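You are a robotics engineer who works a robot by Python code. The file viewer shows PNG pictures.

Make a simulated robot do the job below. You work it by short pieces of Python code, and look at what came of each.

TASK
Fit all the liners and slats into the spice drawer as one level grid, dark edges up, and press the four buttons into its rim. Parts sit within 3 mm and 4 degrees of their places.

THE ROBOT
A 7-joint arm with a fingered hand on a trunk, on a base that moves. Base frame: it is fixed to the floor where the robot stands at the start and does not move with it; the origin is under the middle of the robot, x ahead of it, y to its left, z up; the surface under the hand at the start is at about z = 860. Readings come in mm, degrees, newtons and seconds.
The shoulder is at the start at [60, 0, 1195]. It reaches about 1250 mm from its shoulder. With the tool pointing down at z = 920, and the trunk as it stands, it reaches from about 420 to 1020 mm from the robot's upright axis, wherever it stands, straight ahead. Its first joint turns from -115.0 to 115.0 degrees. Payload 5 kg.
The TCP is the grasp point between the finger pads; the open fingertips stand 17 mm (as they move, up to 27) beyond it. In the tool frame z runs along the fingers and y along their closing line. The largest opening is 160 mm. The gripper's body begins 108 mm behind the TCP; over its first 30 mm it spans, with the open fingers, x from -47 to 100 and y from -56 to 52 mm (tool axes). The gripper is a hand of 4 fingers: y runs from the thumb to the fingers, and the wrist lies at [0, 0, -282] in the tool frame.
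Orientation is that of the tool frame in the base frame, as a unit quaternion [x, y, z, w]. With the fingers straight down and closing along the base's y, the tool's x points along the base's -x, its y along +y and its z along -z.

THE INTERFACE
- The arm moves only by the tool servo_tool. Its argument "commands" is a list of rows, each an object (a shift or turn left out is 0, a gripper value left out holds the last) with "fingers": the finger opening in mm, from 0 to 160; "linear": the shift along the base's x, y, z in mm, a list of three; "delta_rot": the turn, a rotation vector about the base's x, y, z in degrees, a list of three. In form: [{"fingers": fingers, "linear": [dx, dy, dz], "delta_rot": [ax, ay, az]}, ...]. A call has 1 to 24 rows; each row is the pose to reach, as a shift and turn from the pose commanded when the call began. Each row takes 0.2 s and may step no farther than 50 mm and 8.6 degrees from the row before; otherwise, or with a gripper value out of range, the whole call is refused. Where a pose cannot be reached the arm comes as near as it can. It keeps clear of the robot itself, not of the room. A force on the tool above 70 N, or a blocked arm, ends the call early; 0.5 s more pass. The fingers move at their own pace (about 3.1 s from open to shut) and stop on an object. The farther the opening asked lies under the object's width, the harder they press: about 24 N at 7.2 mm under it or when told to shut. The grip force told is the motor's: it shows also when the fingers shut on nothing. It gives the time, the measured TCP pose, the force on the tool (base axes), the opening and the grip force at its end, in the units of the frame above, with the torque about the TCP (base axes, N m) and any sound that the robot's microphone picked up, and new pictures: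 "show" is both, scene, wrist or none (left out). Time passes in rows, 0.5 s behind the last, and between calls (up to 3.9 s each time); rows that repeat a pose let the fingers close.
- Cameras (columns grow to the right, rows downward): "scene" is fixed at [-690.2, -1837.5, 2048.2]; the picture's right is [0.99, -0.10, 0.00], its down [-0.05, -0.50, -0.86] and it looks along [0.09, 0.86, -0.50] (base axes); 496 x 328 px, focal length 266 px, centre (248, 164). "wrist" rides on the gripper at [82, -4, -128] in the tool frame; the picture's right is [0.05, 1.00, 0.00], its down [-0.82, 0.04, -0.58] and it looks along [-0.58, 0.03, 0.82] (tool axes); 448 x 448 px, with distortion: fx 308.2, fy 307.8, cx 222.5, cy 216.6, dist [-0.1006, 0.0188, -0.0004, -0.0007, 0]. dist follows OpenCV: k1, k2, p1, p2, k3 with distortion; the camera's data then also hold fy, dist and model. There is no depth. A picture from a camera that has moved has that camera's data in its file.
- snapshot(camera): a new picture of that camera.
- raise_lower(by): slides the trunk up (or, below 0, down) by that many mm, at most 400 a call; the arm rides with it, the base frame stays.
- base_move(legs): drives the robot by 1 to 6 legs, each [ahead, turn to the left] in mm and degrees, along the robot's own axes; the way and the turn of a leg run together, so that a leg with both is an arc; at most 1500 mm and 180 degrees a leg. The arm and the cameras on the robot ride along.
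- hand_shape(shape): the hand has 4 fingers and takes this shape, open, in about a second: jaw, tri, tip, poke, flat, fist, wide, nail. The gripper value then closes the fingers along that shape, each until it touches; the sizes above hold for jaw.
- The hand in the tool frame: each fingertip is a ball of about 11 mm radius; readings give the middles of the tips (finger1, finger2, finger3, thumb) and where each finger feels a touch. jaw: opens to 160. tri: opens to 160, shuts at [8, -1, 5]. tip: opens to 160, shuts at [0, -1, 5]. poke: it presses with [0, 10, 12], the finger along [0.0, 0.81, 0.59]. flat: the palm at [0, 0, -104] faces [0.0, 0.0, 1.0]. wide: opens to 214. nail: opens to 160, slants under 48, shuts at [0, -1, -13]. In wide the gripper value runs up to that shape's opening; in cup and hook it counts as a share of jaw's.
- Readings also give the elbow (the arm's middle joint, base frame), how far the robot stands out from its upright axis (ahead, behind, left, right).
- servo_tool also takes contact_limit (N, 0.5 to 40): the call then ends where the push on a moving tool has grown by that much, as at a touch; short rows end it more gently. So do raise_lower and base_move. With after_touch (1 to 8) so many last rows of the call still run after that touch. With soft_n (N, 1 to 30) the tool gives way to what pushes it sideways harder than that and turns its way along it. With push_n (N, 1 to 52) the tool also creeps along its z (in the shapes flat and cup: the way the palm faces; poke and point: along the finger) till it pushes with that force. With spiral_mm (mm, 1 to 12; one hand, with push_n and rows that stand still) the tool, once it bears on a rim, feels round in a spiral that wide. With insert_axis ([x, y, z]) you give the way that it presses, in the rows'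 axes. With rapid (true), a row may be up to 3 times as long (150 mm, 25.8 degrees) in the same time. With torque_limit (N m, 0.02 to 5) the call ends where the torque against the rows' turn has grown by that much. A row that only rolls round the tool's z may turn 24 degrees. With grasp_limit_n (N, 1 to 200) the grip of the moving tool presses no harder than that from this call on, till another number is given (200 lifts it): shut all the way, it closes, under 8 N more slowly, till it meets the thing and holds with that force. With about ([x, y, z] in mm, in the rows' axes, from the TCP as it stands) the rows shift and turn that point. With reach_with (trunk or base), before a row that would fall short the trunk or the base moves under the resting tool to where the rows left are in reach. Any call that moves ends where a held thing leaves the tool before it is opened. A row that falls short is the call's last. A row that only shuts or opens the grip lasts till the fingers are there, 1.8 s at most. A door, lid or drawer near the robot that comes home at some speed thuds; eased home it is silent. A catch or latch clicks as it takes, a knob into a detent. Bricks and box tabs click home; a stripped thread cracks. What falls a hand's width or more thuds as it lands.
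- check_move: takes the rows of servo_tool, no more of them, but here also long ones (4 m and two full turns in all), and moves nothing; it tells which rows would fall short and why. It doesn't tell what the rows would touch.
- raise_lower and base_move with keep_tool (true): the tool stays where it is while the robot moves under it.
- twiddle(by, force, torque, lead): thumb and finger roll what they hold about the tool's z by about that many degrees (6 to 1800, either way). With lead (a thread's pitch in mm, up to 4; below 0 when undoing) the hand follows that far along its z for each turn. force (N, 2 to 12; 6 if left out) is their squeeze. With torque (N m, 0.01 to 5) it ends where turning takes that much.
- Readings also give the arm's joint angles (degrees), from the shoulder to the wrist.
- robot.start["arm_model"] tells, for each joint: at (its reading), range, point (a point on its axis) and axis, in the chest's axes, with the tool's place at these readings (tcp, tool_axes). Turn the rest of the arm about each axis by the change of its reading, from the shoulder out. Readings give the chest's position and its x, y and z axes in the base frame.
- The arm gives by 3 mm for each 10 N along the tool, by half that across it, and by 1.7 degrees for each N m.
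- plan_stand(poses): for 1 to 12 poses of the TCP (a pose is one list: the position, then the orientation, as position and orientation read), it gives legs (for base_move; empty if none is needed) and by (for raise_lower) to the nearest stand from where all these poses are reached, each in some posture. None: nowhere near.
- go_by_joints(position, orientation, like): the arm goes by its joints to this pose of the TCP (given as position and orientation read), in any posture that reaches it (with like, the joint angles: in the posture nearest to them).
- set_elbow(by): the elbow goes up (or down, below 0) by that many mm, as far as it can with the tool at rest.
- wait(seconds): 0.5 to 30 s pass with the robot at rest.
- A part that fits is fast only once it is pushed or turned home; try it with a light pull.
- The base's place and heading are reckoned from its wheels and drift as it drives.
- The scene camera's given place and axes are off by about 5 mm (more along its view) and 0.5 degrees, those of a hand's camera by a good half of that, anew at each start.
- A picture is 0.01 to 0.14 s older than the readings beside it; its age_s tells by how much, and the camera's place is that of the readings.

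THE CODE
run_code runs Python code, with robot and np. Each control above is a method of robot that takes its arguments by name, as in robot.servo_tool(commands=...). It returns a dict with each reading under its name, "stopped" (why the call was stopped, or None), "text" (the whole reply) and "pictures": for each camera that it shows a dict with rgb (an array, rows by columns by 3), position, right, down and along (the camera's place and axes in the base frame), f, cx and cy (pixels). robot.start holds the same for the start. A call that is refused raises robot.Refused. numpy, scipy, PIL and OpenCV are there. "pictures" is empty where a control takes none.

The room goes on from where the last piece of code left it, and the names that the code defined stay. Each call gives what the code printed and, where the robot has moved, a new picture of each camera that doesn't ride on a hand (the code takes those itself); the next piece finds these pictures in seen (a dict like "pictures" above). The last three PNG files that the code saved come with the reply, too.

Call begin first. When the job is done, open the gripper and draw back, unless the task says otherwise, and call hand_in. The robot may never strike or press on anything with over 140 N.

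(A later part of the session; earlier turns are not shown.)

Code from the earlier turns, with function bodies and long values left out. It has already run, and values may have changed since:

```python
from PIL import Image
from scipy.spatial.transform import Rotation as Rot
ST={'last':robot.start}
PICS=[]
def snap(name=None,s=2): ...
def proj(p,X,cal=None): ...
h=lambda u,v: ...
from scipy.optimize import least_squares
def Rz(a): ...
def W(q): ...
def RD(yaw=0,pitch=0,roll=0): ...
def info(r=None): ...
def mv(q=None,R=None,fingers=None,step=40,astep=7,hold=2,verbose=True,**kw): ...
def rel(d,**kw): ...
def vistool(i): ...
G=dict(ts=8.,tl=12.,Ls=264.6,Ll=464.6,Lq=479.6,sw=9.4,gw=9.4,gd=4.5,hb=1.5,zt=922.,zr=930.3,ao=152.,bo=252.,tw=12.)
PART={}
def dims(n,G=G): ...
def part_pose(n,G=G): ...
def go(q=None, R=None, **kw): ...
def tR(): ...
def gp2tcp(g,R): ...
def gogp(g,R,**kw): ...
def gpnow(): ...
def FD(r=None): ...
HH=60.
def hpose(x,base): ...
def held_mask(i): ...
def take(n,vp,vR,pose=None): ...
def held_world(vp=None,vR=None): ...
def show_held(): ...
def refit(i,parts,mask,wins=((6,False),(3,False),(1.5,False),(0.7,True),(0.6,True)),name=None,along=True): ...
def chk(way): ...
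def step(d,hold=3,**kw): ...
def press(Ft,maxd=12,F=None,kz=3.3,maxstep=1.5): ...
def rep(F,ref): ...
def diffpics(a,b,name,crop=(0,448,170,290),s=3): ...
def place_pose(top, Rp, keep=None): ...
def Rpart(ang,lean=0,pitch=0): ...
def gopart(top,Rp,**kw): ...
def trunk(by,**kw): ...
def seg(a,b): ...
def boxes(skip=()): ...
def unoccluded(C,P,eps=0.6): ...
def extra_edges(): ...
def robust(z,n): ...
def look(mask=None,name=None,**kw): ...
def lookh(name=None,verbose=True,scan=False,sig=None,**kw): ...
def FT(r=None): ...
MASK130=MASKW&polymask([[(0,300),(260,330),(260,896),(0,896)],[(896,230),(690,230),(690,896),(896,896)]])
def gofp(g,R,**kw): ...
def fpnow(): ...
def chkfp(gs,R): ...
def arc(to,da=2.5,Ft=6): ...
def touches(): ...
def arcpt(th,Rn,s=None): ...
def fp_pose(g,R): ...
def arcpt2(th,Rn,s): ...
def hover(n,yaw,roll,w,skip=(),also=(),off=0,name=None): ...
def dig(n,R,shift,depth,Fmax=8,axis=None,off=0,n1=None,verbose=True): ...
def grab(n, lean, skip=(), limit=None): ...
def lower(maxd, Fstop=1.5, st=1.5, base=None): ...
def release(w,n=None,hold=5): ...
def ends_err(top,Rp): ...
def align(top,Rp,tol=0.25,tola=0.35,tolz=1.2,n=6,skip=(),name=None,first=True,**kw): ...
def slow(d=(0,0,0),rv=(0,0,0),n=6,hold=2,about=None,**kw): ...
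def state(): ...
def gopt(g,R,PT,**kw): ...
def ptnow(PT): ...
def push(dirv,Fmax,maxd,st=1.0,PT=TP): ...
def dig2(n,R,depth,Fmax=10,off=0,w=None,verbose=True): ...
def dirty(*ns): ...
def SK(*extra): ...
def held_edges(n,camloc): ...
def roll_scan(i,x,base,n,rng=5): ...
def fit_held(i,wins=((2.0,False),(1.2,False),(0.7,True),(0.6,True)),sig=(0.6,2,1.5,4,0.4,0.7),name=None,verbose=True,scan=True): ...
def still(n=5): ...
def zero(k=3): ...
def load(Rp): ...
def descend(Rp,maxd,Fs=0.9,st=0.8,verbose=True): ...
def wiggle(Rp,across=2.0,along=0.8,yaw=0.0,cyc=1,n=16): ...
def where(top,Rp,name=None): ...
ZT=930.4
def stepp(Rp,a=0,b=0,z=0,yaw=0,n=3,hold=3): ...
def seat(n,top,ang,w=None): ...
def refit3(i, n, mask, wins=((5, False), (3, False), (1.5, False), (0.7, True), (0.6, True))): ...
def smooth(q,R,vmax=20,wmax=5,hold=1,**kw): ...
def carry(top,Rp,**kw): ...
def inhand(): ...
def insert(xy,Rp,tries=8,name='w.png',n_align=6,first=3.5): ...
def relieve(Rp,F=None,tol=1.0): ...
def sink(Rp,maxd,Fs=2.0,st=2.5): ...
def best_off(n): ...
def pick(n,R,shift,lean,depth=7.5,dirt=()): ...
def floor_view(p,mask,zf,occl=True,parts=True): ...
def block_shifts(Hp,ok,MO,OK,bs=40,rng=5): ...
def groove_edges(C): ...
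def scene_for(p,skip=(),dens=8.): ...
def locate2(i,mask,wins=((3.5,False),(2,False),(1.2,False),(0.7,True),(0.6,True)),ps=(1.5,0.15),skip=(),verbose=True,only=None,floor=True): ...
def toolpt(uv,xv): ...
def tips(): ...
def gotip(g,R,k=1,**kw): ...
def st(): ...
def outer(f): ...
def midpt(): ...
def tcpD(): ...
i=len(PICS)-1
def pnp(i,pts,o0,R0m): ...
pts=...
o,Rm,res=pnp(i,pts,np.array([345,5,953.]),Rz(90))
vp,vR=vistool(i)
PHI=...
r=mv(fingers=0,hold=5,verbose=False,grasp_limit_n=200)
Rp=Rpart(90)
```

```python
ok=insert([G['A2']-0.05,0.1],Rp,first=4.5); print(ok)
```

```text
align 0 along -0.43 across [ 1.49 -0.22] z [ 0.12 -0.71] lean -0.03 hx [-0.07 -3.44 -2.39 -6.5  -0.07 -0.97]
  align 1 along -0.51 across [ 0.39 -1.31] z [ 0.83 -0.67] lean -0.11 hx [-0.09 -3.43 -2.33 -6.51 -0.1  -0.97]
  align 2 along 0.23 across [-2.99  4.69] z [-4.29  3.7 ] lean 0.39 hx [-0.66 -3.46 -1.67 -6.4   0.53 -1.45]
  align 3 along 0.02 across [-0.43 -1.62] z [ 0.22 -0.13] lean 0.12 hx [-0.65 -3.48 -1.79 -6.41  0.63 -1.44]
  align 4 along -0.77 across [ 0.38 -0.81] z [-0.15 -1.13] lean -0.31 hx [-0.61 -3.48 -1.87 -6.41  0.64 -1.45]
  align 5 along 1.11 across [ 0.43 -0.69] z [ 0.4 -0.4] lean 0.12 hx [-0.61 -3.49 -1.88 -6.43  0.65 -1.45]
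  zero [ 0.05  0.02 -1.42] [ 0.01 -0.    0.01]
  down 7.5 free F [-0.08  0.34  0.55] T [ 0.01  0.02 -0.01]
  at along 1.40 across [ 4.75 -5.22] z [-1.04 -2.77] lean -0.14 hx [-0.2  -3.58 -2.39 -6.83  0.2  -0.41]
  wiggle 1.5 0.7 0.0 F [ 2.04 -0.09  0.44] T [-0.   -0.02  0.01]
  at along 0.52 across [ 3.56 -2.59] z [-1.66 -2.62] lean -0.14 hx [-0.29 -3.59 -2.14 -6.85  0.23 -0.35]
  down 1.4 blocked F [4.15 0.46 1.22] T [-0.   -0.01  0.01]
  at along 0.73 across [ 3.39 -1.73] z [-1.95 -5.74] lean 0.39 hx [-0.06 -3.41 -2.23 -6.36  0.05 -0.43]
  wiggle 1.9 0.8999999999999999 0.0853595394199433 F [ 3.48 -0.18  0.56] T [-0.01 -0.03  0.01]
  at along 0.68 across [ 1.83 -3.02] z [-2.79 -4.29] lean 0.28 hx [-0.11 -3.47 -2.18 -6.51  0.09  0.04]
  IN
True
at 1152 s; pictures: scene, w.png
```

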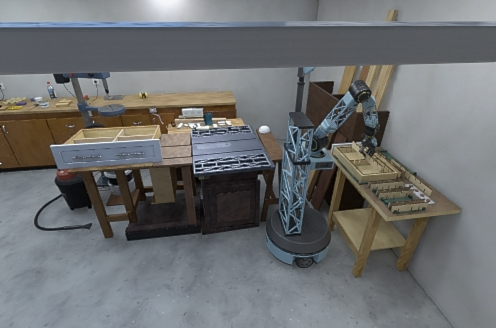

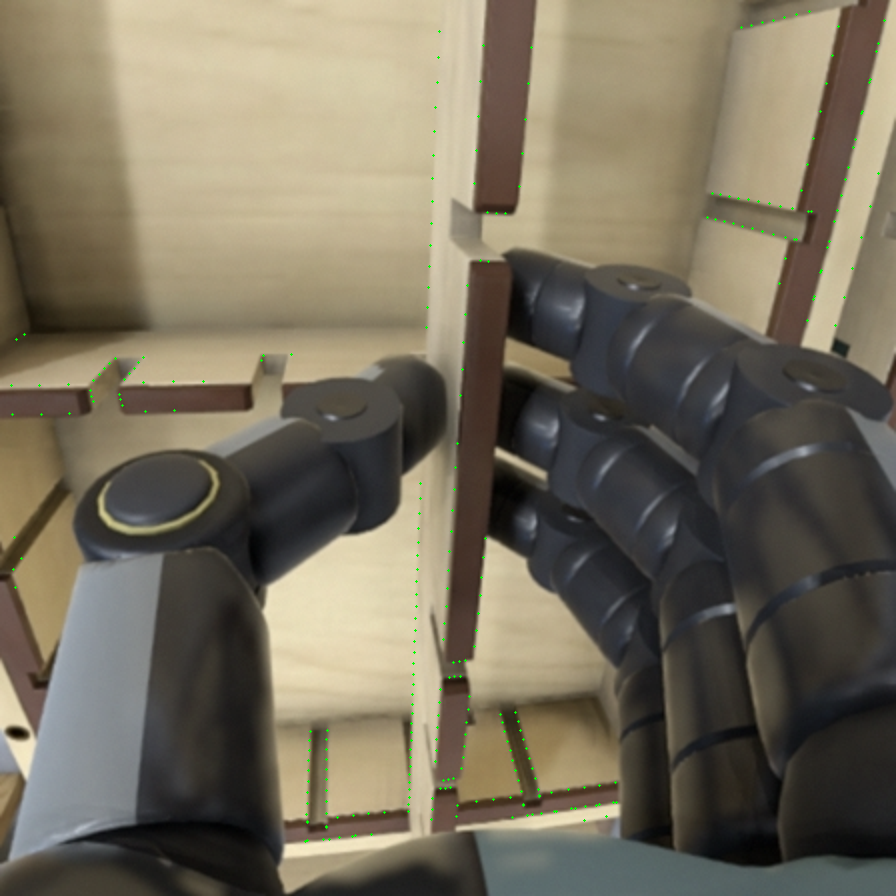

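```python
t0=np.array([G['A2']-0.05,0.1,ZT+HH])
print(load(Rp),ST['last']['joint angles'],touches(),ST['last']['fingertips'])
print(relieve(Rp))
lookh('w.png',scan=True,skip=SK()); print(ends_err(t0,Rp))
i=ST['pic']; im=Image.fromarray(PICS[i]['rgb']); im.crop((160,300,300,430)).resize((1120,1040),Image.LANCZOS).save('w2.png')
```

```text
(array([ 3.48, -0.18,  0.56]), array([-0.01, -0.03,  0.01])) [54.7, 26.0, 64.4, 135.1, -33.0, 28.0, 30.7] [[3.8, 4.3], [3.9, 3.4], [2.9, 5.3], [-5.1, 5.4]] [[30.1, 11.0, 6.2], [-0.1, 11.8, 5.1], [-30.3, 11.2, 6.4], [0.5, -14.4, 3.7]]
(array([-0.16, -0.01,  0.31]), array([ 0.  ,  0.04, -0.04]))
  held L5 x [-0.18 -3.51 -2.34 -6.64  0.18 -0.02] o [  1.75   4.09 -17.02] n 107 bot 42 med 0.18 sd [0.16 0.05 0.38 0.09 0.19 0.03]
  look 246 D [ 15.47   2.85 969.63] bias [ 1.05 -0.81  0.37] [-0.36  0.28  0.15] fix [ 0.34 -0.2  -1.   -0.06 -0.05 -0.08] n 164 floor 59 med 0.42 fl 0.34 sd [0.25 0.15 0.14 0.03 0.05 0.02]
  part top [ 17.13   1.98 987.12] bottom ends [  14.23 -230.24  928.2 ] [ 19.58 233.65 926.05] lean 0.21
[[ 1.62  1.93 -2.2 ]
 [ 1.59 -3.42 -4.35]]
at 1154 s; pictures: scene, w.png, w2.png
```

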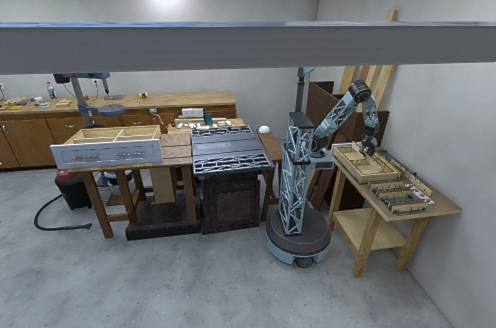

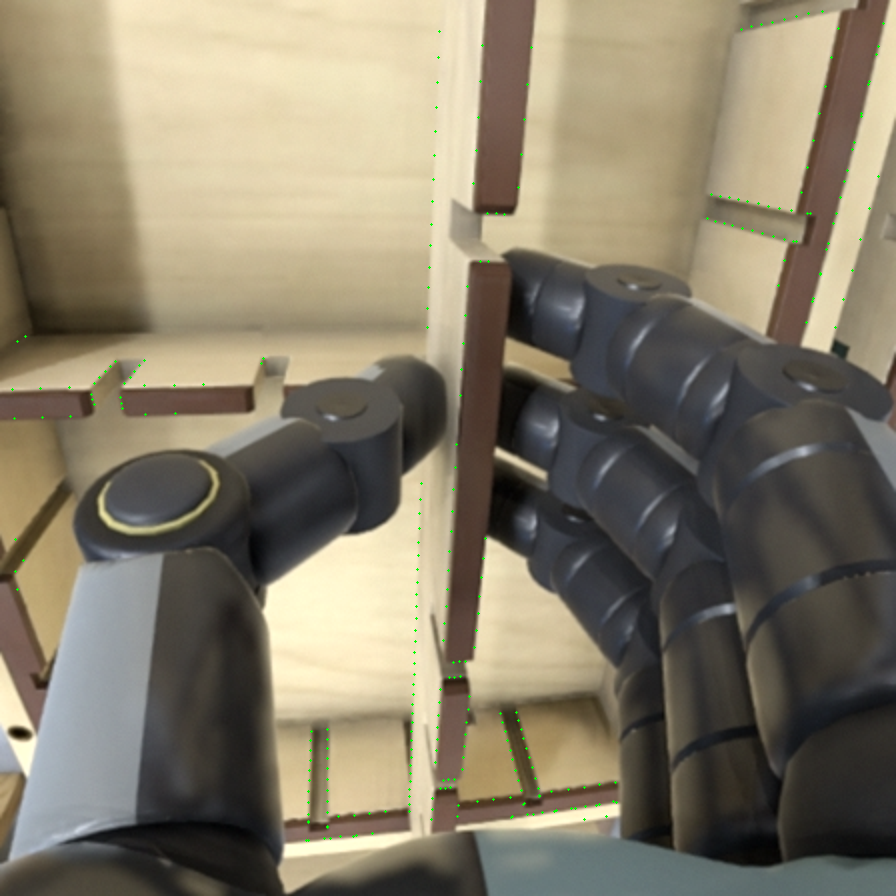

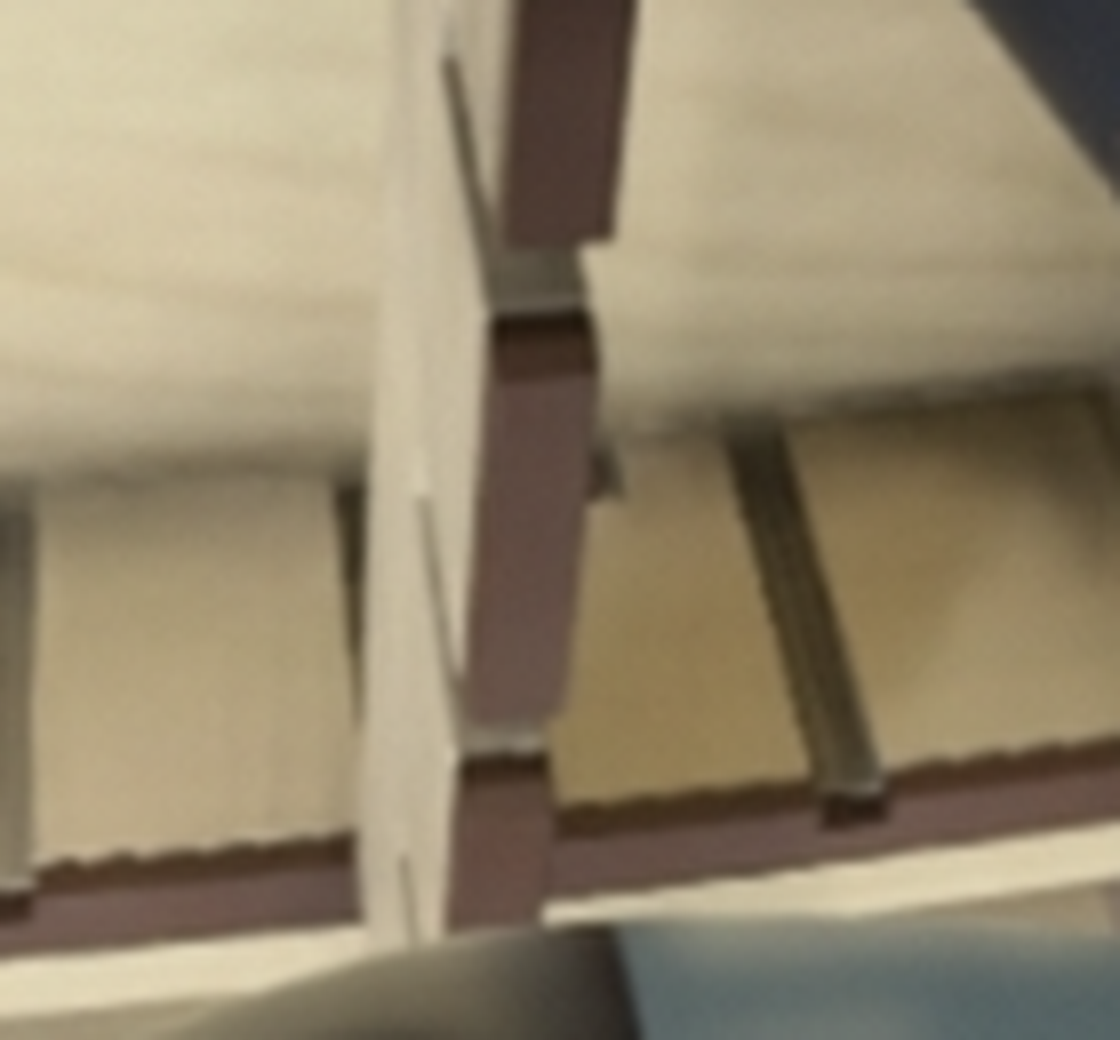

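```python
def servo_in(xy,Rp,goal=8.0,n=14,name='w.png',ztop=None,tolb=0.9):
    t0=np.array([xy[0],xy[1],ZT+HH]); L=dims(ST['held'])[0]
    for k in range(n):
        e=where(t0,Rp,name); F,T=load(Rp)
        if e[:,2].max()<-goal+1.5: print('  IN',F,T); return True
        db=-e[:,1].mean(); dy=-np.degrees((e[1,1]-e[0,1])/L); da=-e[:,0].mean()
        if abs(F[0])>1.2: da=F[0]/4
        off=np.abs(e[:,1]).max()>tolb
        dz=(0.8 if F[2]>1.0 else 0) if off else (0 if F[2]>1.5 else -1.5)
        if not off and F[2]>1.5: wiggle(Rp,1.2,0.7,yaw=0.2*264/L)
        F,T=stepp(Rp,np.clip(da*0.7,-0.8,0.8),np.clip(db*0.8,-1.2,1.2),dz,yaw=np.clip(dy*0.8,-0.5,0.5)); print('    F',F,'T',T)
    return False
ok=servo_in(t0[:2],Rp); print(ok)
```

```text
at along 1.63 across [ 1.93 -3.36] z [-2.28 -4.17] lean 0.19 hx [-0.19 -3.51 -2.38 -6.65  0.21 -0.02]
    F [-0.09  0.28  0.07] T [ 0.01  0.03 -0.01]
  at along 1.94 across [ 2.73 -2.65] z [-2.72 -5.01] lean 0.19 hx [-0.19 -3.5  -2.36 -6.63  0.19 -0.01]
    F [ 0.13  0.11 -0.15] T [ 0.01 -0.01 -0.01]
  at along 0.69 across [0.66 0.25] z [-2.64 -3.93] lean 0.19 hx [-0.19 -3.5  -2.36 -6.6   0.18 -0.01]
    F [-0.   -0.59  0.16] T [ 0.    0.03 -0.03]
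  at along -0.36 across [-0.16 -0.78] z [-4.4  -7.45] lean -0.33 hx [-0.17 -3.74 -2.35 -7.18 -0.02  0.27]
    F [-0.56 -0.73  0.1 ] T [-0.06  0.01 -0.04]
  at along -0.22 across [-0.13 -0.66] z [-5.94 -8.03] lean -1.03 hx [-0.22 -3.99 -2.33 -7.82  0.07  0.2 ]
    F [ 0.06 -1.18  0.16] T [-0.04  0.03 -0.04]
  at along -0.17 across [-0.15  0.21] z [-7.25 -8.98] lean -1.27 hx [-0.24 -4.12 -2.32 -8.08  0.12  0.1 ]
  IN [ 0.06 -1.18  0.16] [-0.04  0.03 -0.04]
True
at 1161 s; pictures: scene, w.png
```

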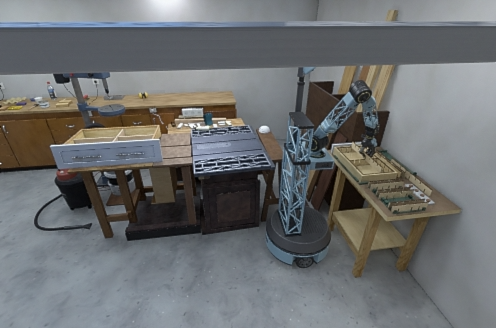

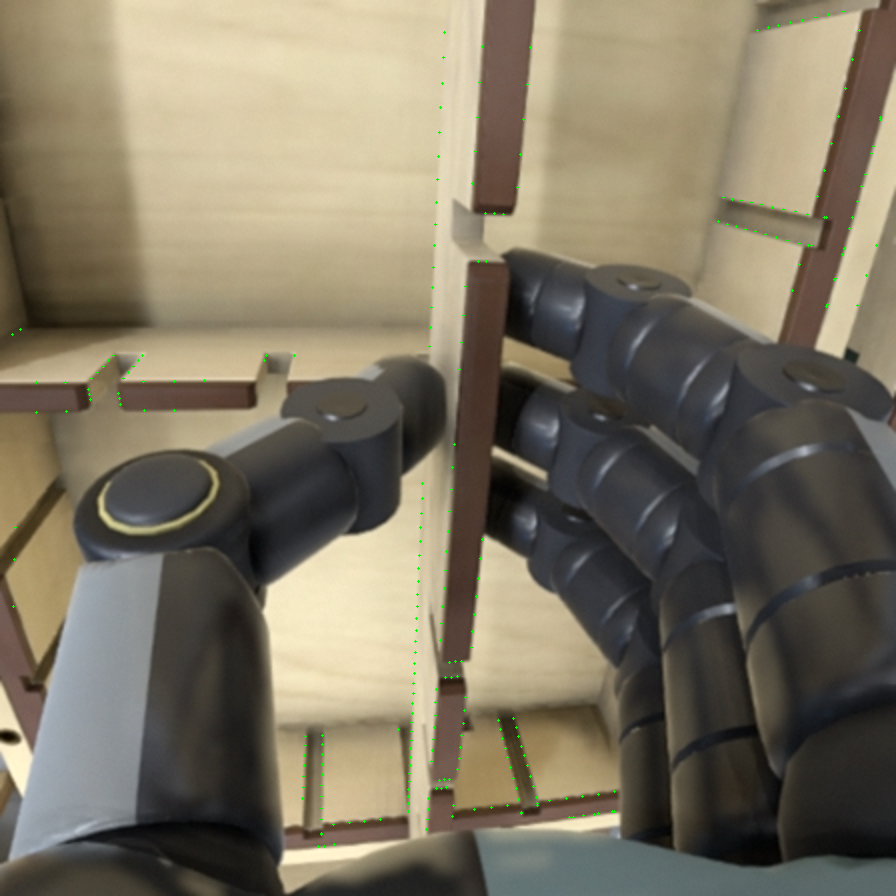

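```python
stepp(Rp,0,-0.9,0)
tot,b=sink(Rp,16,st=2); e=where(t0,Rp)
if not b:
    seat('L5',[G['A2']-0.05,0.1,ZT],90,w=11); print(ST['last'].get('sound'),[l for l in ST['last']['text'].split('\n') if 'sound' in l or 'hear' in l])
    snap('w2.png')
    rel([0,0,45],verbose=False); go([G['A2'],10,1060],RD(-90,0,0),fingers=130,hold=12,verbose=False)
    print(look(mask=MASK130,skip=SK(),name='w.png')); refit3(ST['pic'],'L5',MASK130)
```

```text
sink blocked at 14 [0.17 0.51 2.  ] [ 0.03  0.03 -0.1 ] [[4.0, 5.4], [2.7, 5.4], [2.8, 4.2], [-5.7, 4.5]]
  at along -0.35 across [-1.18 -0.99] z [-17.43 -25.12] lean -1.13 hx [ 0.17 -4.19 -2.94 -8.06 -0.56 -0.14]
at 1169 s; pictures: scene
```

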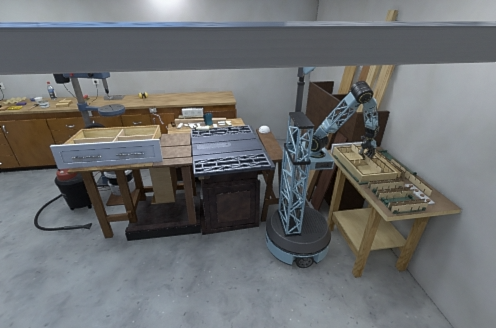

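```python
seat('L5',[G['A2']-0.05,0.1,ZT],90,w=12); print([l for l in ST['last']['text'].split('\n') if 'sound' in l or 'hear' in l])
snap('w2.png')
rel([0,0,50],verbose=False); go([G['A2']-8,10,1060],RD(-90,0,0),fingers=130,hold=12,verbose=False)
print(look(mask=MASK130,skip=SK(),name='w.png')); refit3(ST['pic'],'L5',MASK130)
```

```text
released 11.4 [-0.01  0.15  0.09] []
[]
  look 255 D [   8.14   10.46 1059.79] bias [ 0.61 -0.18  0.1 ] [-0.11  0.11  0.02] fix [ 1.33  2.11 -0.86 -0.09  0.09 -0.02] n 702 floor 129 med 0.24 fl 0.36 sd [0.21 0.09 0.1  0.02 0.03 0.02]
(array([   8.14,   10.46, 1059.79]), Rotation.from_matrix(array([[-0.06,  1.  ,  0.  ],
                            [ 1.  ,  0.06,  0.  ],
                            [ 0.  ,  0.  , -1.  ]])))
  seat L5 along -0.51 across -0.42 yaw 0.14 dz -0.57 pitch -0.15 n 157 sd [0.34 0.08 0.04 1.19 0.36]
at 1175 s; pictures: scene, w2.png, w.png
```

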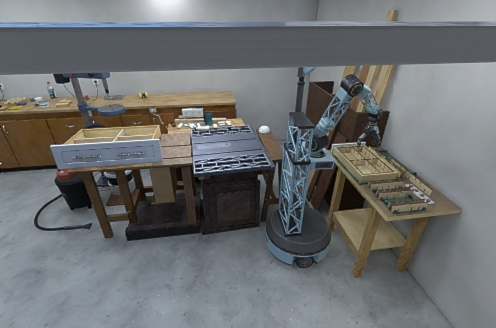

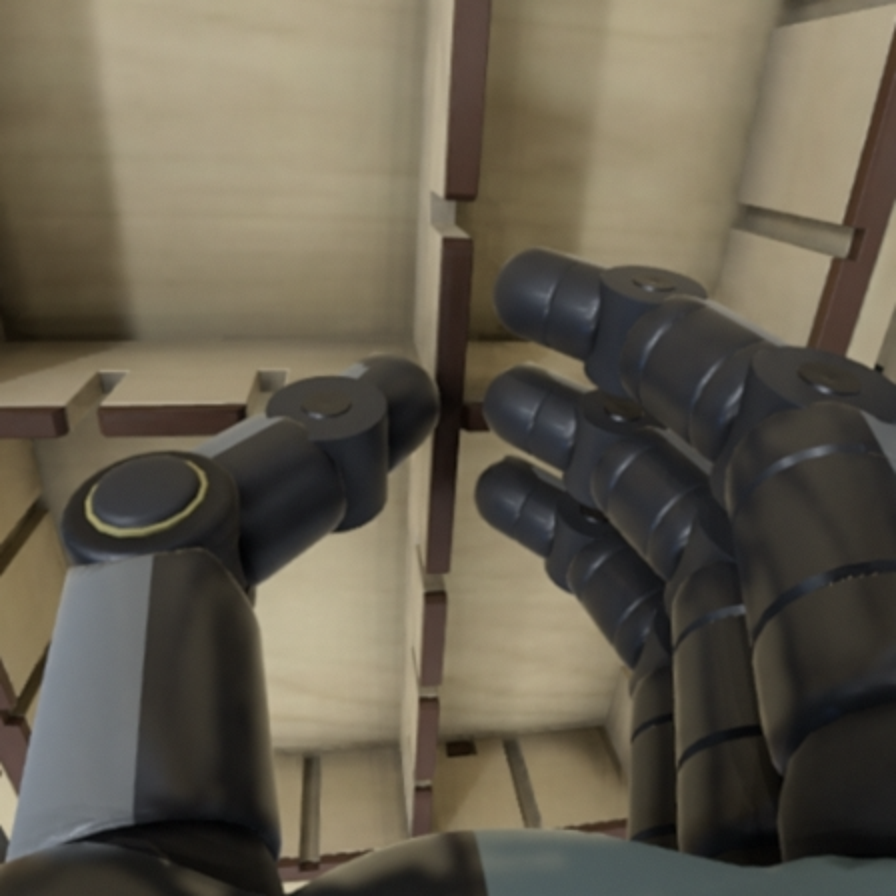

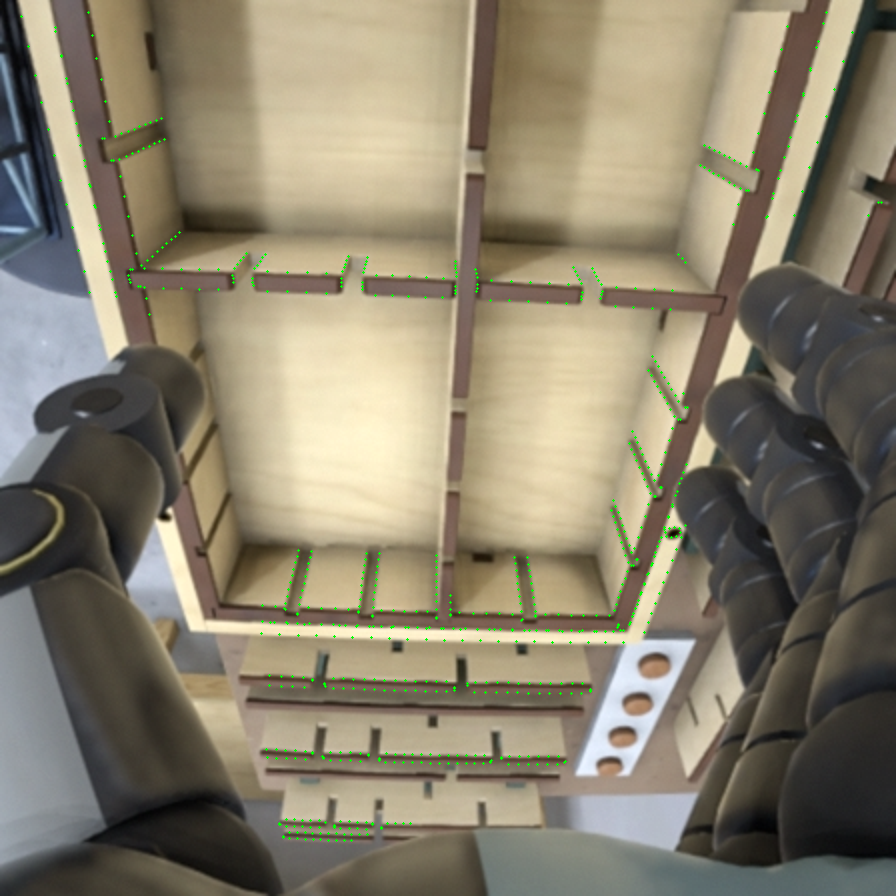

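```python
ST['dirty'].discard('L5')
PART['L5']['pose']=(np.array([G['A2']+0.2,-0.3,ZT]),Rz(90.05))
mv(fingers=9,hold=2,verbose=False)
R=RD(-180,0,5)
print(chk([([0,-200,1040],R),([0,-430,1000],R),([0,-430,920],R),([0,-575,920],R),([0,-176,950],R),([0,168,950],R)]))
smooth([0,-250,1050],R,vmax=35,wmax=8)
smooth([0,-425,1010],R,vmax=30)
R=hover('S3',-180,5,9,skip=SK(),also=('S4','S1'),name='w.png')
```

```text
every row is in reach
fingertips at the last pose, as now bent (base frame): [[539.0, 205.0, 945.0], [509.0, 203.0, 945.0], [479.0, 202.0, 945.0], [507.0, 235.0, 944.0]]
  look 256 D [   0.96 -430.3   997.91] bias [ 1.54  0.68 -0.73] [ 0.19  0.25 -0.19] fix [ 0.46 -0.14 -0.5  -0.05  0.05  0.03] n 57 floor 0 med 0.13 fl 0.00 sd [0.45 0.58 0.25 0.12 0.12 0.07]
  look 257 D [  -0.75 -431.15  947.93] bias [ 0.77  0.69 -1.55] [0.02 0.02 0.15] fix [ 0.35 -0.23 -0.67 -0.06  0.03  0.04] n 13 floor 0 med 0.03 fl 0.00 sd [0.66 0.79 1.19 0.14 0.14 0.14]
  refit S3 [   0.05 -432.02  923.81] ang -0.00 n 71 med 0.13
  refit S4 [   0.04 -464.69  923.81] ang 179.98 n 40 med 0.10
  refit S1 [  -0.13 -358.84  923.81] ang -0.06 n 20 med 0.12
[64.5, 32.1, 34.9, 113.3, -34.0, 41.1, 78.5] [211.0, -257.6, 1539.1] [644.0, 310.0, 350.0, 445.0]
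at 1187 s; pictures: scene, w.png
```

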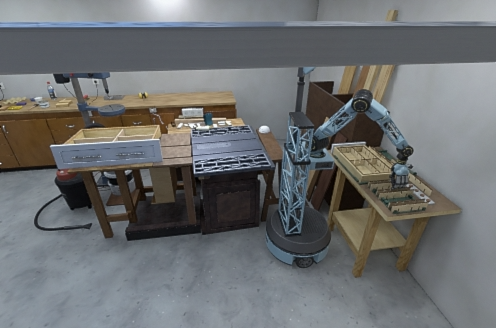

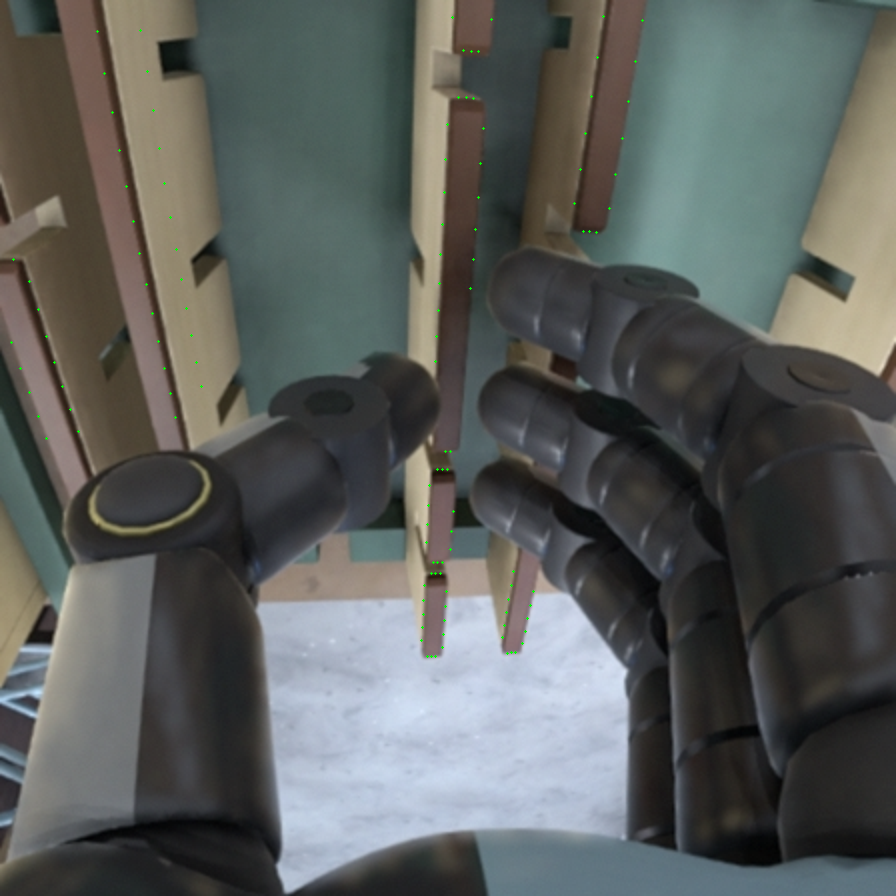

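```python
print(best_off('S3'))
pick('S3',R,[0,5,0],1,dirt=('S4','S1'))
```

```text
(np.float64(8.0), 7)
[-0.    5.   -7.33] [0.05 1.38 1.7 ] 8.5 [(36.9, 1.0), (37.1, 1.0), None, None]
closed 3.5 23.8 [[3.6, 4.6], [4.4, 4.7], [5.3, 4.6], [-3.7, 4.1]] [-0.27 -0.05  0.64]
  look 258 D [   8.36 -425.17  921.03] bias [ 1.08  1.62 -1.93] [-0.08  0.22 -0.07] fix [ 0.45  0.95 -0.24 -0.03  0.03  0.02] n 5 floor 0 med 0.11 fl 0.00 sd [1.5  0.89 1.23 0.15 0.15 0.15]
in hand [-8.3   1.84 -2.59] up [0.   0.02 1.  ]
[-0.67  0.54 -0.7 ] [[3.7, 4.7], [4.6, 4.2], [3.3, 5.3], [-4.4, 5.3]]
  held S3 x [-1.19 -0.32  2.08  1.51 -0.12  0.09] o [-9.49  1.52 -0.51] n 103 bot 38 med 0.18 sd [0.16 0.05 0.36 0.08 0.17 0.03]
  look 259 D [   8.06 -426.93  945.57] bias [ 0.78 -0.57 -1.39] [-0.07  0.34 -0.05] fix [ 1.   -0.41 -0.78 -0.07  0.01  0.03] n 17 floor 0 med 0.11 fl 0.00 sd [0.65 0.75 1.16 0.14 0.14 0.13]
  part top [  -1.42 -428.37  946.26] bottom ends [-133.68 -427.62  886.8 ] [ 130.35 -428.02  885.74] lean 0.52
at 1217 s; pictures: scene, w2.png
```

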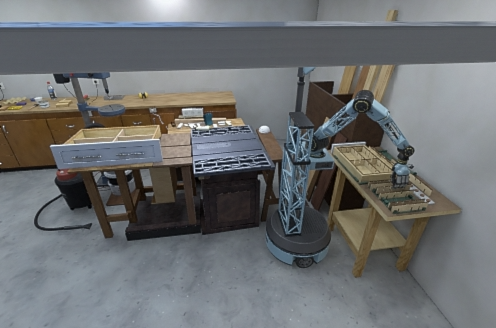

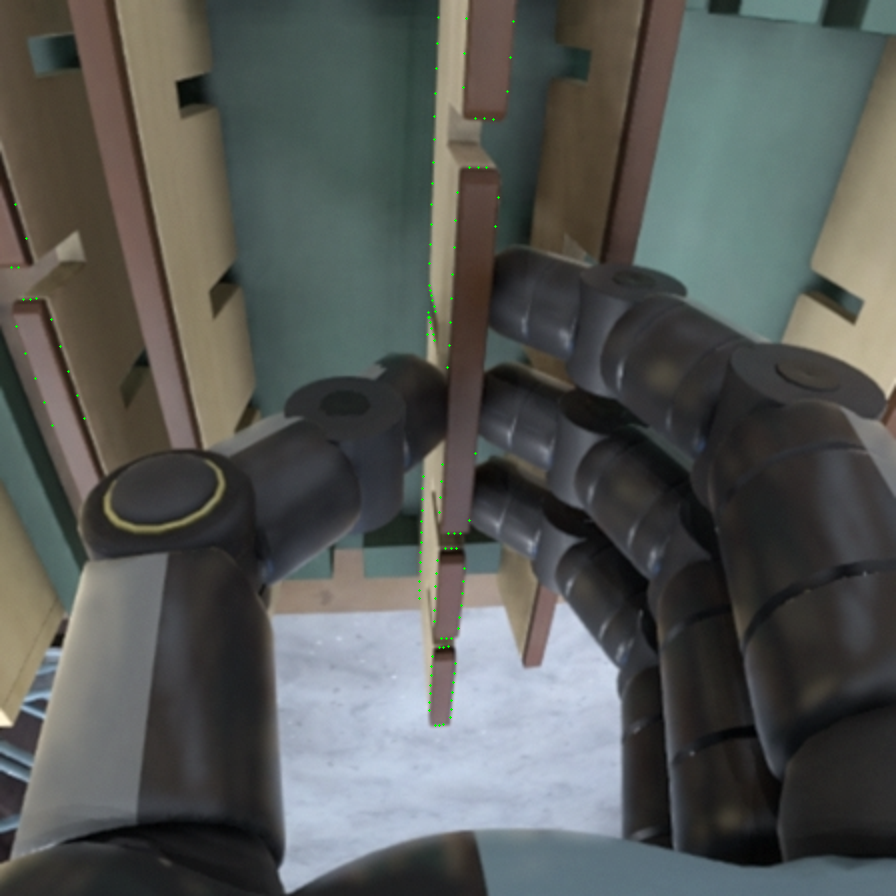

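```python
def bring(xy,Rp,z=1010):
    o,Rm=held_world(); carry([o[0],o[1],z],Rp,vmax=15); carry([xy[0],xy[1],z],Rp); lookh(skip=SK(),scan=True,wins=((6,False),(3.5,False),(2,False),(1.2,False),(0.7,True),(0.6,True)))
def start_in(xy,Rp,n_align=3,first=3.5):
    t0=np.array([xy[0],xy[1],ZT+HH])
    align(t0+[0,0,first],Rp,tol=0.8,tola=0.8,tolz=2,n=n_align,skip=SK())
    zero(2); descend(Rp,first+1.0)
    return servo_in(xy,Rp)
Rp=Rpart(0); xy=[0,G['V6']+0.2]
bring(xy,Rp); ok=start_in(xy,Rp); print(ok)
```

```text
held S3 x [-1.45 -0.32  3.02  1.3  -0.23 -0.19] o [-9.75  1.53  0.43] n 97 bot 35 med 0.17 sd [0.13 0.05 0.33 0.09 0.17 0.03]
  look 260 D [  10.73  170.01 1009.94] bias [ 2.02 -0.15 -0.78] [ 0.19  0.33 -0.09] fix [ 2.9  -1.    0.17 -0.12  0.02  0.03] n 193 floor 24 med 0.25 fl 0.35 sd [0.24 0.39 0.23 0.08 0.06 0.04]
  part top [   0.97  168.47 1009.67] bottom ends [-131.17  168.01  949.94] [132.87 169.04 949.4 ] lean 0.05
  align 0 along -0.01 across [-0.15  0.82] z [-1.94 -0.51] lean -0.00 hx [-1.52 -0.31  3.28  1.34 -0.36 -0.17]
  align 1 along 0.66 across [ 0.97 -0.23] z [ 0.77 -0.04] lean -0.07 hx [-1.52 -0.35  3.29  1.26 -0.33 -0.16]
  align 2 along -0.88 across [-0.98  0.16] z [ 0.25 -0.75] lean 0.05 hx [-1.52 -0.28  3.36  1.35 -0.39 -0.19]
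  zero [-0.03 -0.05 -0.73] [0.01 0.01 0.01]
  down 4.5 free F [ 0.06 -0.02  0.32] T [-0.01  0.01 -0.01]
  at along -0.25 across [-0.5  -0.59] z [ 0.65 -0.85] lean -0.20 hx [-1.4  -0.43  2.91  1.15 -0.49  0.09]
    F [-0.31  0.33 -0.44] T [-0.04 -0.02 -0.01]
  at along 0.01 across [0.86 0.57] z [-1.25 -2.69] lean -0.17 hx [-1.39 -0.45  2.89  1.17 -0.5   0.09]
    F [ 0.26 -0.13 -0.24] T [ 0.02 -0.05  0.01]
  at along -0.15 across [-1.06 -1.08] z [-3.11 -4.71] lean -0.28 hx [-1.38 -0.43  2.84  1.16 -0.46  0.08]
    F [ 0.29 -0.01  0.09] T [-0.02 -0.05  0.02]
  at along -0.91 across [0.21 0.09] z [-3.43 -5.07] lean -0.22 hx [-1.4  -0.43  2.93  1.17 -0.49  0.08]
    F [-0.36  0.12  0.34] T [ 0.01 -0.01  0.  ]
  at along 0.33 across [0.16 0.29] z [-4.34 -5.71] lean -0.22 hx [-1.41 -0.45  2.93  1.14 -0.44  0.03]
    F [ 0.14 -0.06  0.12] T [-0.01 -0.02  0.  ]
  at along -0.61 across [-0.55 -0.42] z [-5.7  -7.22] lean -0.27 hx [-1.41 -0.45  2.94  1.14 -0.45  0.03]
    F [ 0.38  0.24 -0.06] T [-0.02 -0.03 -0.04]
  at along -0.41 across [-0.61 -0.49] z [-6.82 -8.71] lean -0.62 hx [-1.42 -0.48  2.99  0.85 -0.49  0.04]
  IN [ 0.38  0.24 -0.06] [-0.02 -0.03 -0.04]
True
at 1248 s; pictures: scene, w.png
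```

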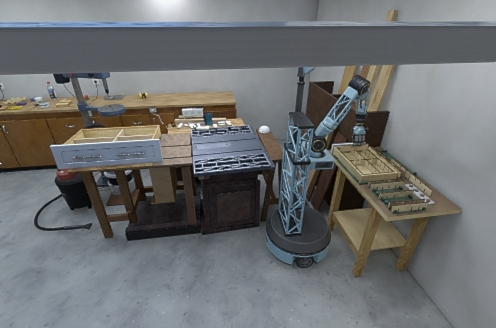

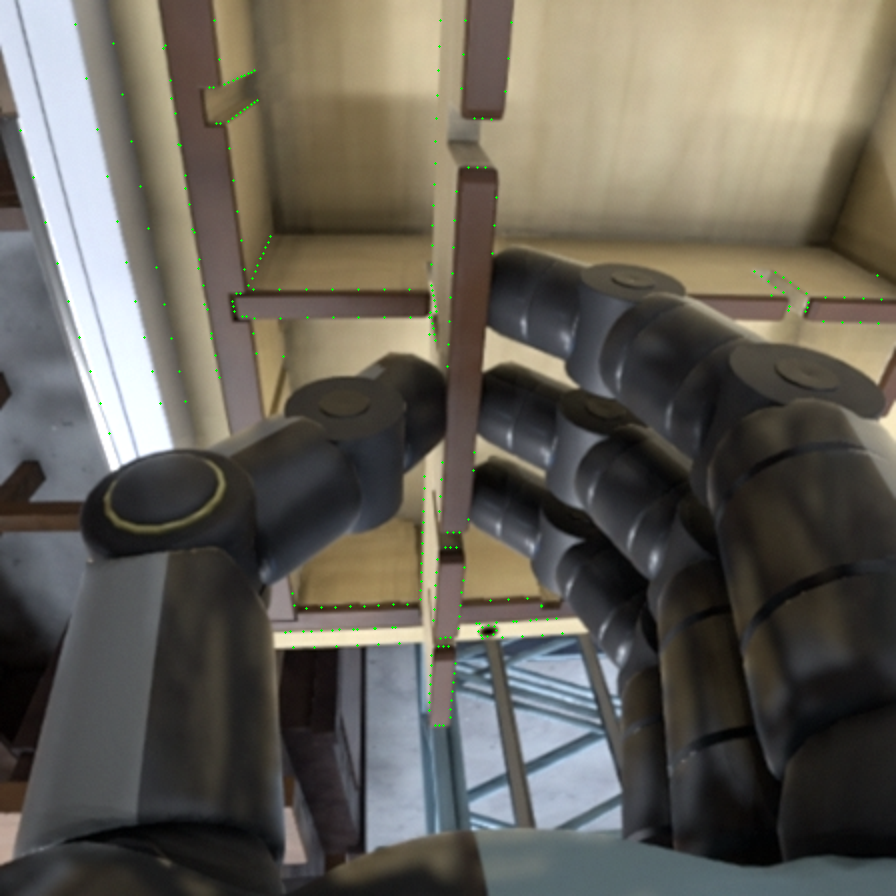

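```python
def down_to(xy,Rp,depth,tries=6,name='w.png'):
    t0=np.array([xy[0],xy[1],ZT+HH]); L=dims(ST['held'])[0]; e=ends_err(t0,Rp)
    for k in range(tries+3):
        rem=depth+e[:,2].mean()
        if rem<1.0: return True
        tot,b=sink(Rp,min(rem,17),st=2.2); e=where(t0,Rp,name)
        o,Rm=held_world(); d=(o-t0)@Rp
        pit=np.degrees((e[1,2]-e[0,2])/L)
        slow(Rp@np.array([0,-np.clip(d[1]*0.7,-1,1),0]),Rp@np.array([0,np.clip(pit*0.6,-0.5,0.5),0]),n=3,hold=2,about=o-tcpD())
        if b:
            wiggle(Rp,1.2,0.8,yaw=0.2*264/L); e=where(t0,Rp,name)
    return False
def finish(n,xy,ang,yaw,w=12,look_at=None):
    seat(n,[xy[0],xy[1],ZT],ang,w=w); s=[l for l in ST['last']['text'].split('\n') if 'sound' in l or 'hear' in l]
    if s: print(s)
    snap('w2.png'); rel([0,0,45],verbose=False); dirty(n)
    q=look_at if look_at is not None else [xy[0],xy[1],1040]
    go(q,RD(yaw,0,0),fingers=130,hold=12,verbose=False)
    look(mask=MASK130,skip=SK(),name='w.png'); x=refit3(ST['pic'],n,MASK130); return x
ok=down_to(xy,Rp,41); print(ok)
```

```text
sank 17.0 [ 0.06 -0.65 -0.23] [-0.04 -0.04 -0.1 ] [[2.6, 4.9], [3.2, 5.1], [4.8, 6.9], [-3.8, 5.4]]
  at along -0.35 across [-0.44 -0.62] z [-25.39 -23.9 ] lean -1.57 hx [-1.66 -0.74  3.43 -0.18  0.12  0.04]
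  sink blocked at 15.399999999999999 [-0.84 -0.28  2.84] [ 0.04  0.   -0.01] [[3.6, 4.6], [3.4, 4.5], [4.0, 5.5], [-6.1, 5.0]]
  at along -0.50 across [-0.8  -0.79] z [-39.4  -39.12] lean -0.65 hx [-1.5  -0.66  3.13  0.57 -0.14  0.03]
  wiggle 1.2 0.8 0.19997414207756772 F [ 0.29 -0.21  4.33] T [ 0.03 -0.06  0.  ]
  at along -0.70 across [-0.4  -1.25] z [-39.5  -39.22] lean -0.68 hx [-1.45 -0.64  3.11  0.44 -0.26  0.29]
  sink blocked at 1.6363861708545642 [-0.62 -0.63  7.11] [ 0.05 -0.02  0.01] [[3.7, 4.1], [4.4, 5.0], [3.8, 5.0], [-7.4, 7.9]]
  at along -0.59 across [-0.35 -1.16] z [-39.36 -39.77] lean -0.67 hx [-1.49 -0.59  3.22  0.4  -0.43  0.29]
  wiggle 1.2 0.8 0.19997414207756772 F [ 0.03 -0.51  7.31] T [ 0.06 -0.03  0.04]
  at along -0.74 across [-0.39 -1.24] z [-39.77 -39.61] lean -0.30 hx [-1.45 -0.41  2.93  0.72 -0.38  0.3 ]
  sink blocked at 1.3131844162376751 [-0.05  0.49  9.74] [ 0.14 -0.05  0.05] [[4.4, 5.3], [4.3, 4.4], [3.0, 4.9], [-7.1, 8.2]]
  at along -0.44 across [-0.14 -1.21] z [-39.84 -39.23] lean -0.14 hx [-1.41 -0.4   2.68  0.76 -0.33  0.37]
  wiggle 1.2 0.8 0.19997414207756772 F [-0.13 -0.26  6.89] T [ 0.09 -0.06  0.03]
  at along -0.86 across [-0.64 -1.4 ] z [-40.44 -40.2 ] lean -0.00 hx [-1.48 -0.32  3.09  1.06 -0.36  0.29]
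True
at 1287 s; pictures: scene, w.png
```

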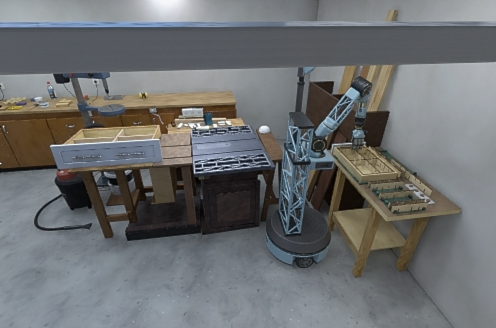

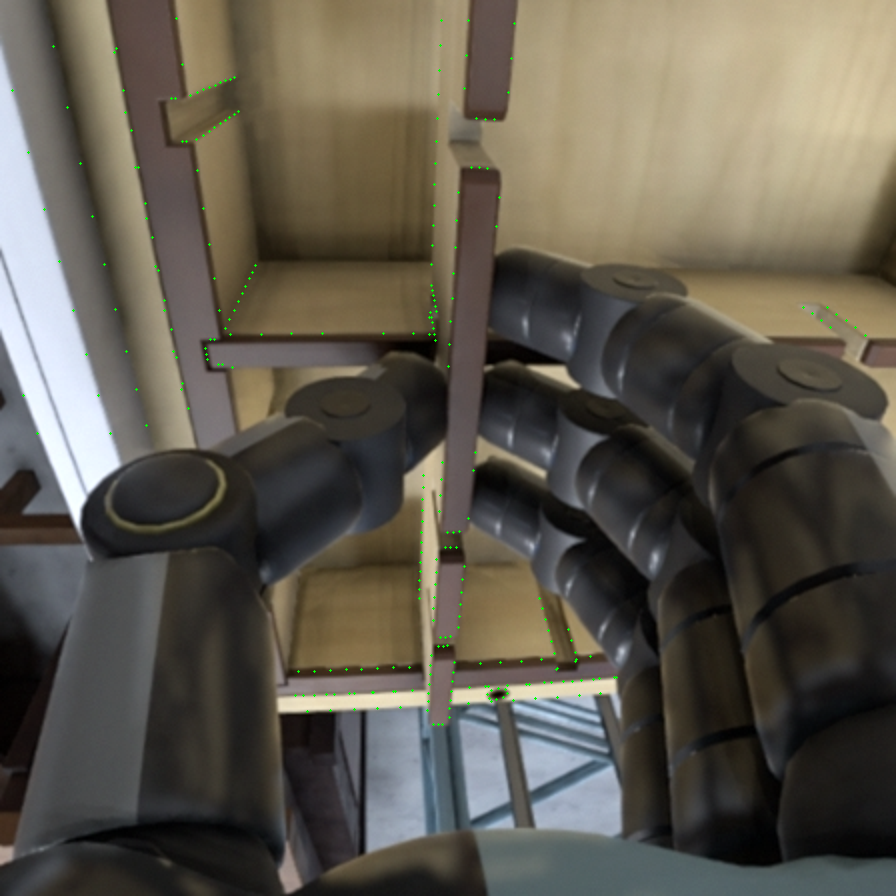

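```python
step([0,0,2.5],step=1.3); x=finish('S3',xy,0,-180,look_at=[10,150,1040])
```

```text
released 11.4 [ 0.11 -0.82  2.69] [None, None, None, [-19.7, 18.3]]
  look 279 D [  10.4   149.22 1036.19] bias [ 2.11 -0.14 -1.75] [-0.05 -0.15  0.13] fix [ 0.75  0.1  -1.02 -0.08 -0.14 -0.01] n 365 floor 57 med 0.24 fl 0.33 sd [0.2  0.31 0.15 0.06 0.04 0.02]
  seat S3 along 0.13 across -0.64 yaw -0.08 dz -1.38 pitch -0.11 n 105 sd [0.24 0.07 0.05 0.95 0.42]
at 1294 s; pictures: scene, w2.png, w.png
```

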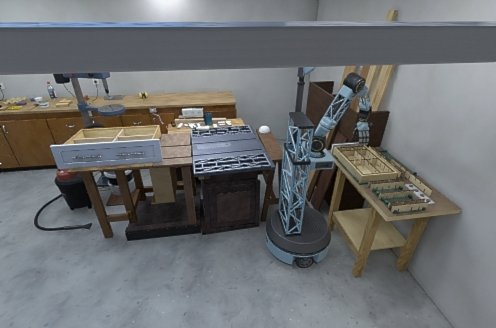

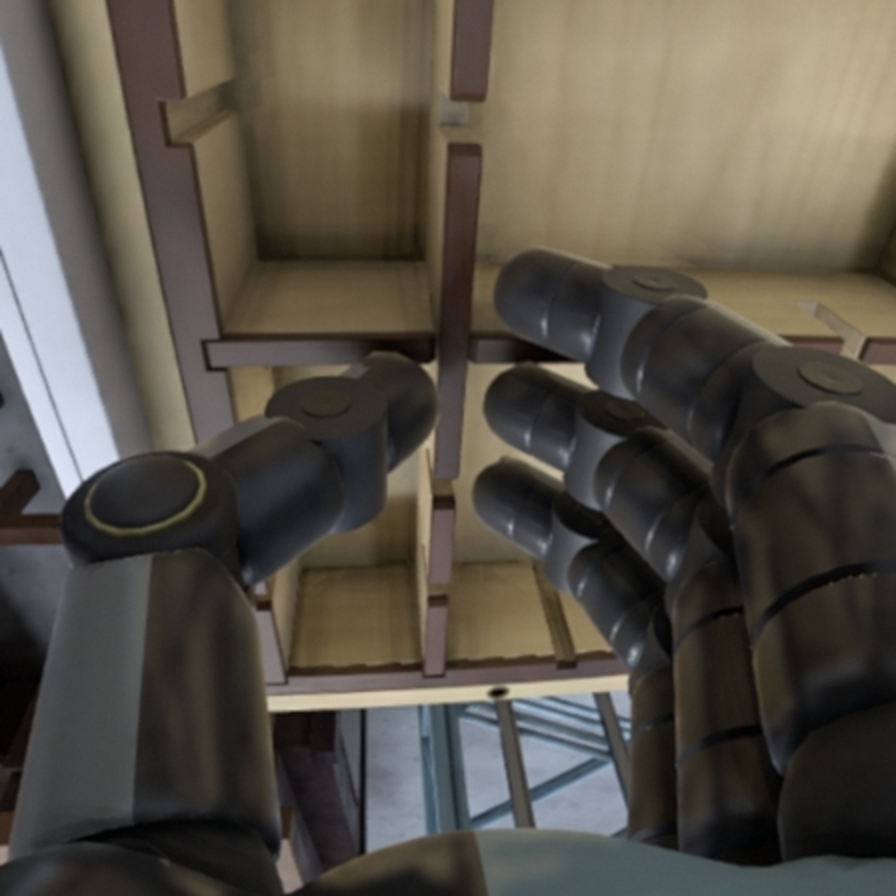

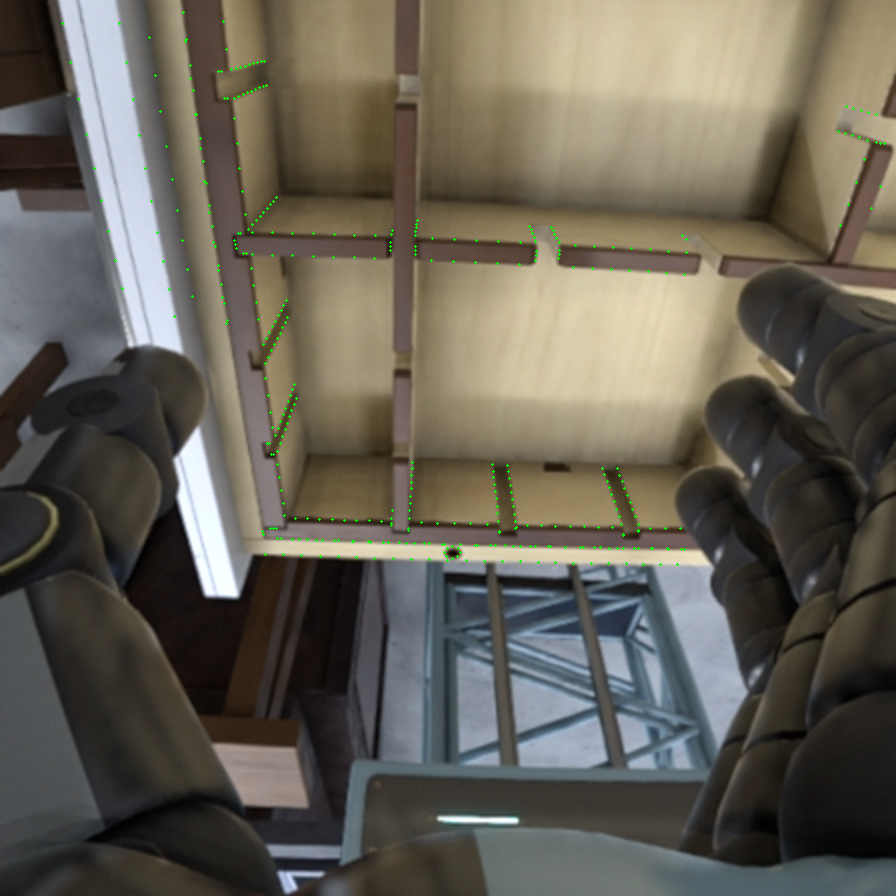

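```python
def accept(n,x):
    o,Rm=part_pose(n); PART[n]['pose']=(o+Rm@[np.clip(x[0],-.5,.5),np.clip(x[1],-.6,.6),0],Rm); ST['dirty'].discard(n)
accept('S3',x)
mv(fingers=9,hold=1,verbose=False)
R=RD(-180,0,5)
smooth([0,-570,1020],R,vmax=35)
R=hover('S7',-180,5,9,skip=SK(),also=('S8',),name='w.png')
```

```text
look 280 D [   0.55 -575.65  996.41] bias [ 2.57 -0.22 -4.08] [ 0.17 -0.25 -0.16] fix [ 0.69  0.21 -1.36 -0.11 -0.11  0.04] n 0 floor 0 med nan fl 0.00 sd [1.5  1.5  1.5  0.15 0.15 0.15]
  look 281 D [  -0.61 -575.08  950.14] bias [ 1.87  0.26 -2.69] [0.02 0.09 0.26] fix [ 0.69  0.21 -1.36 -0.11 -0.11  0.04] n 0 floor 0 med nan fl 0.00 sd [1.5  1.5  1.5  0.15 0.15 0.15]
  refit S7 [   0.22 -575.76  923.81] ang -0.04 n 66 med 0.13
  refit S8 [   1.76 -607.37  923.81] ang -0.09 n 39 med 0.11
[69.4, 40.8, 33.6, 96.6, -33.9, 49.3, 66.1] [205.3, -322.7, 1493.9] [654.0, 310.0, 350.0, 589.0]
at 1306 s; pictures: scene, w.png
```

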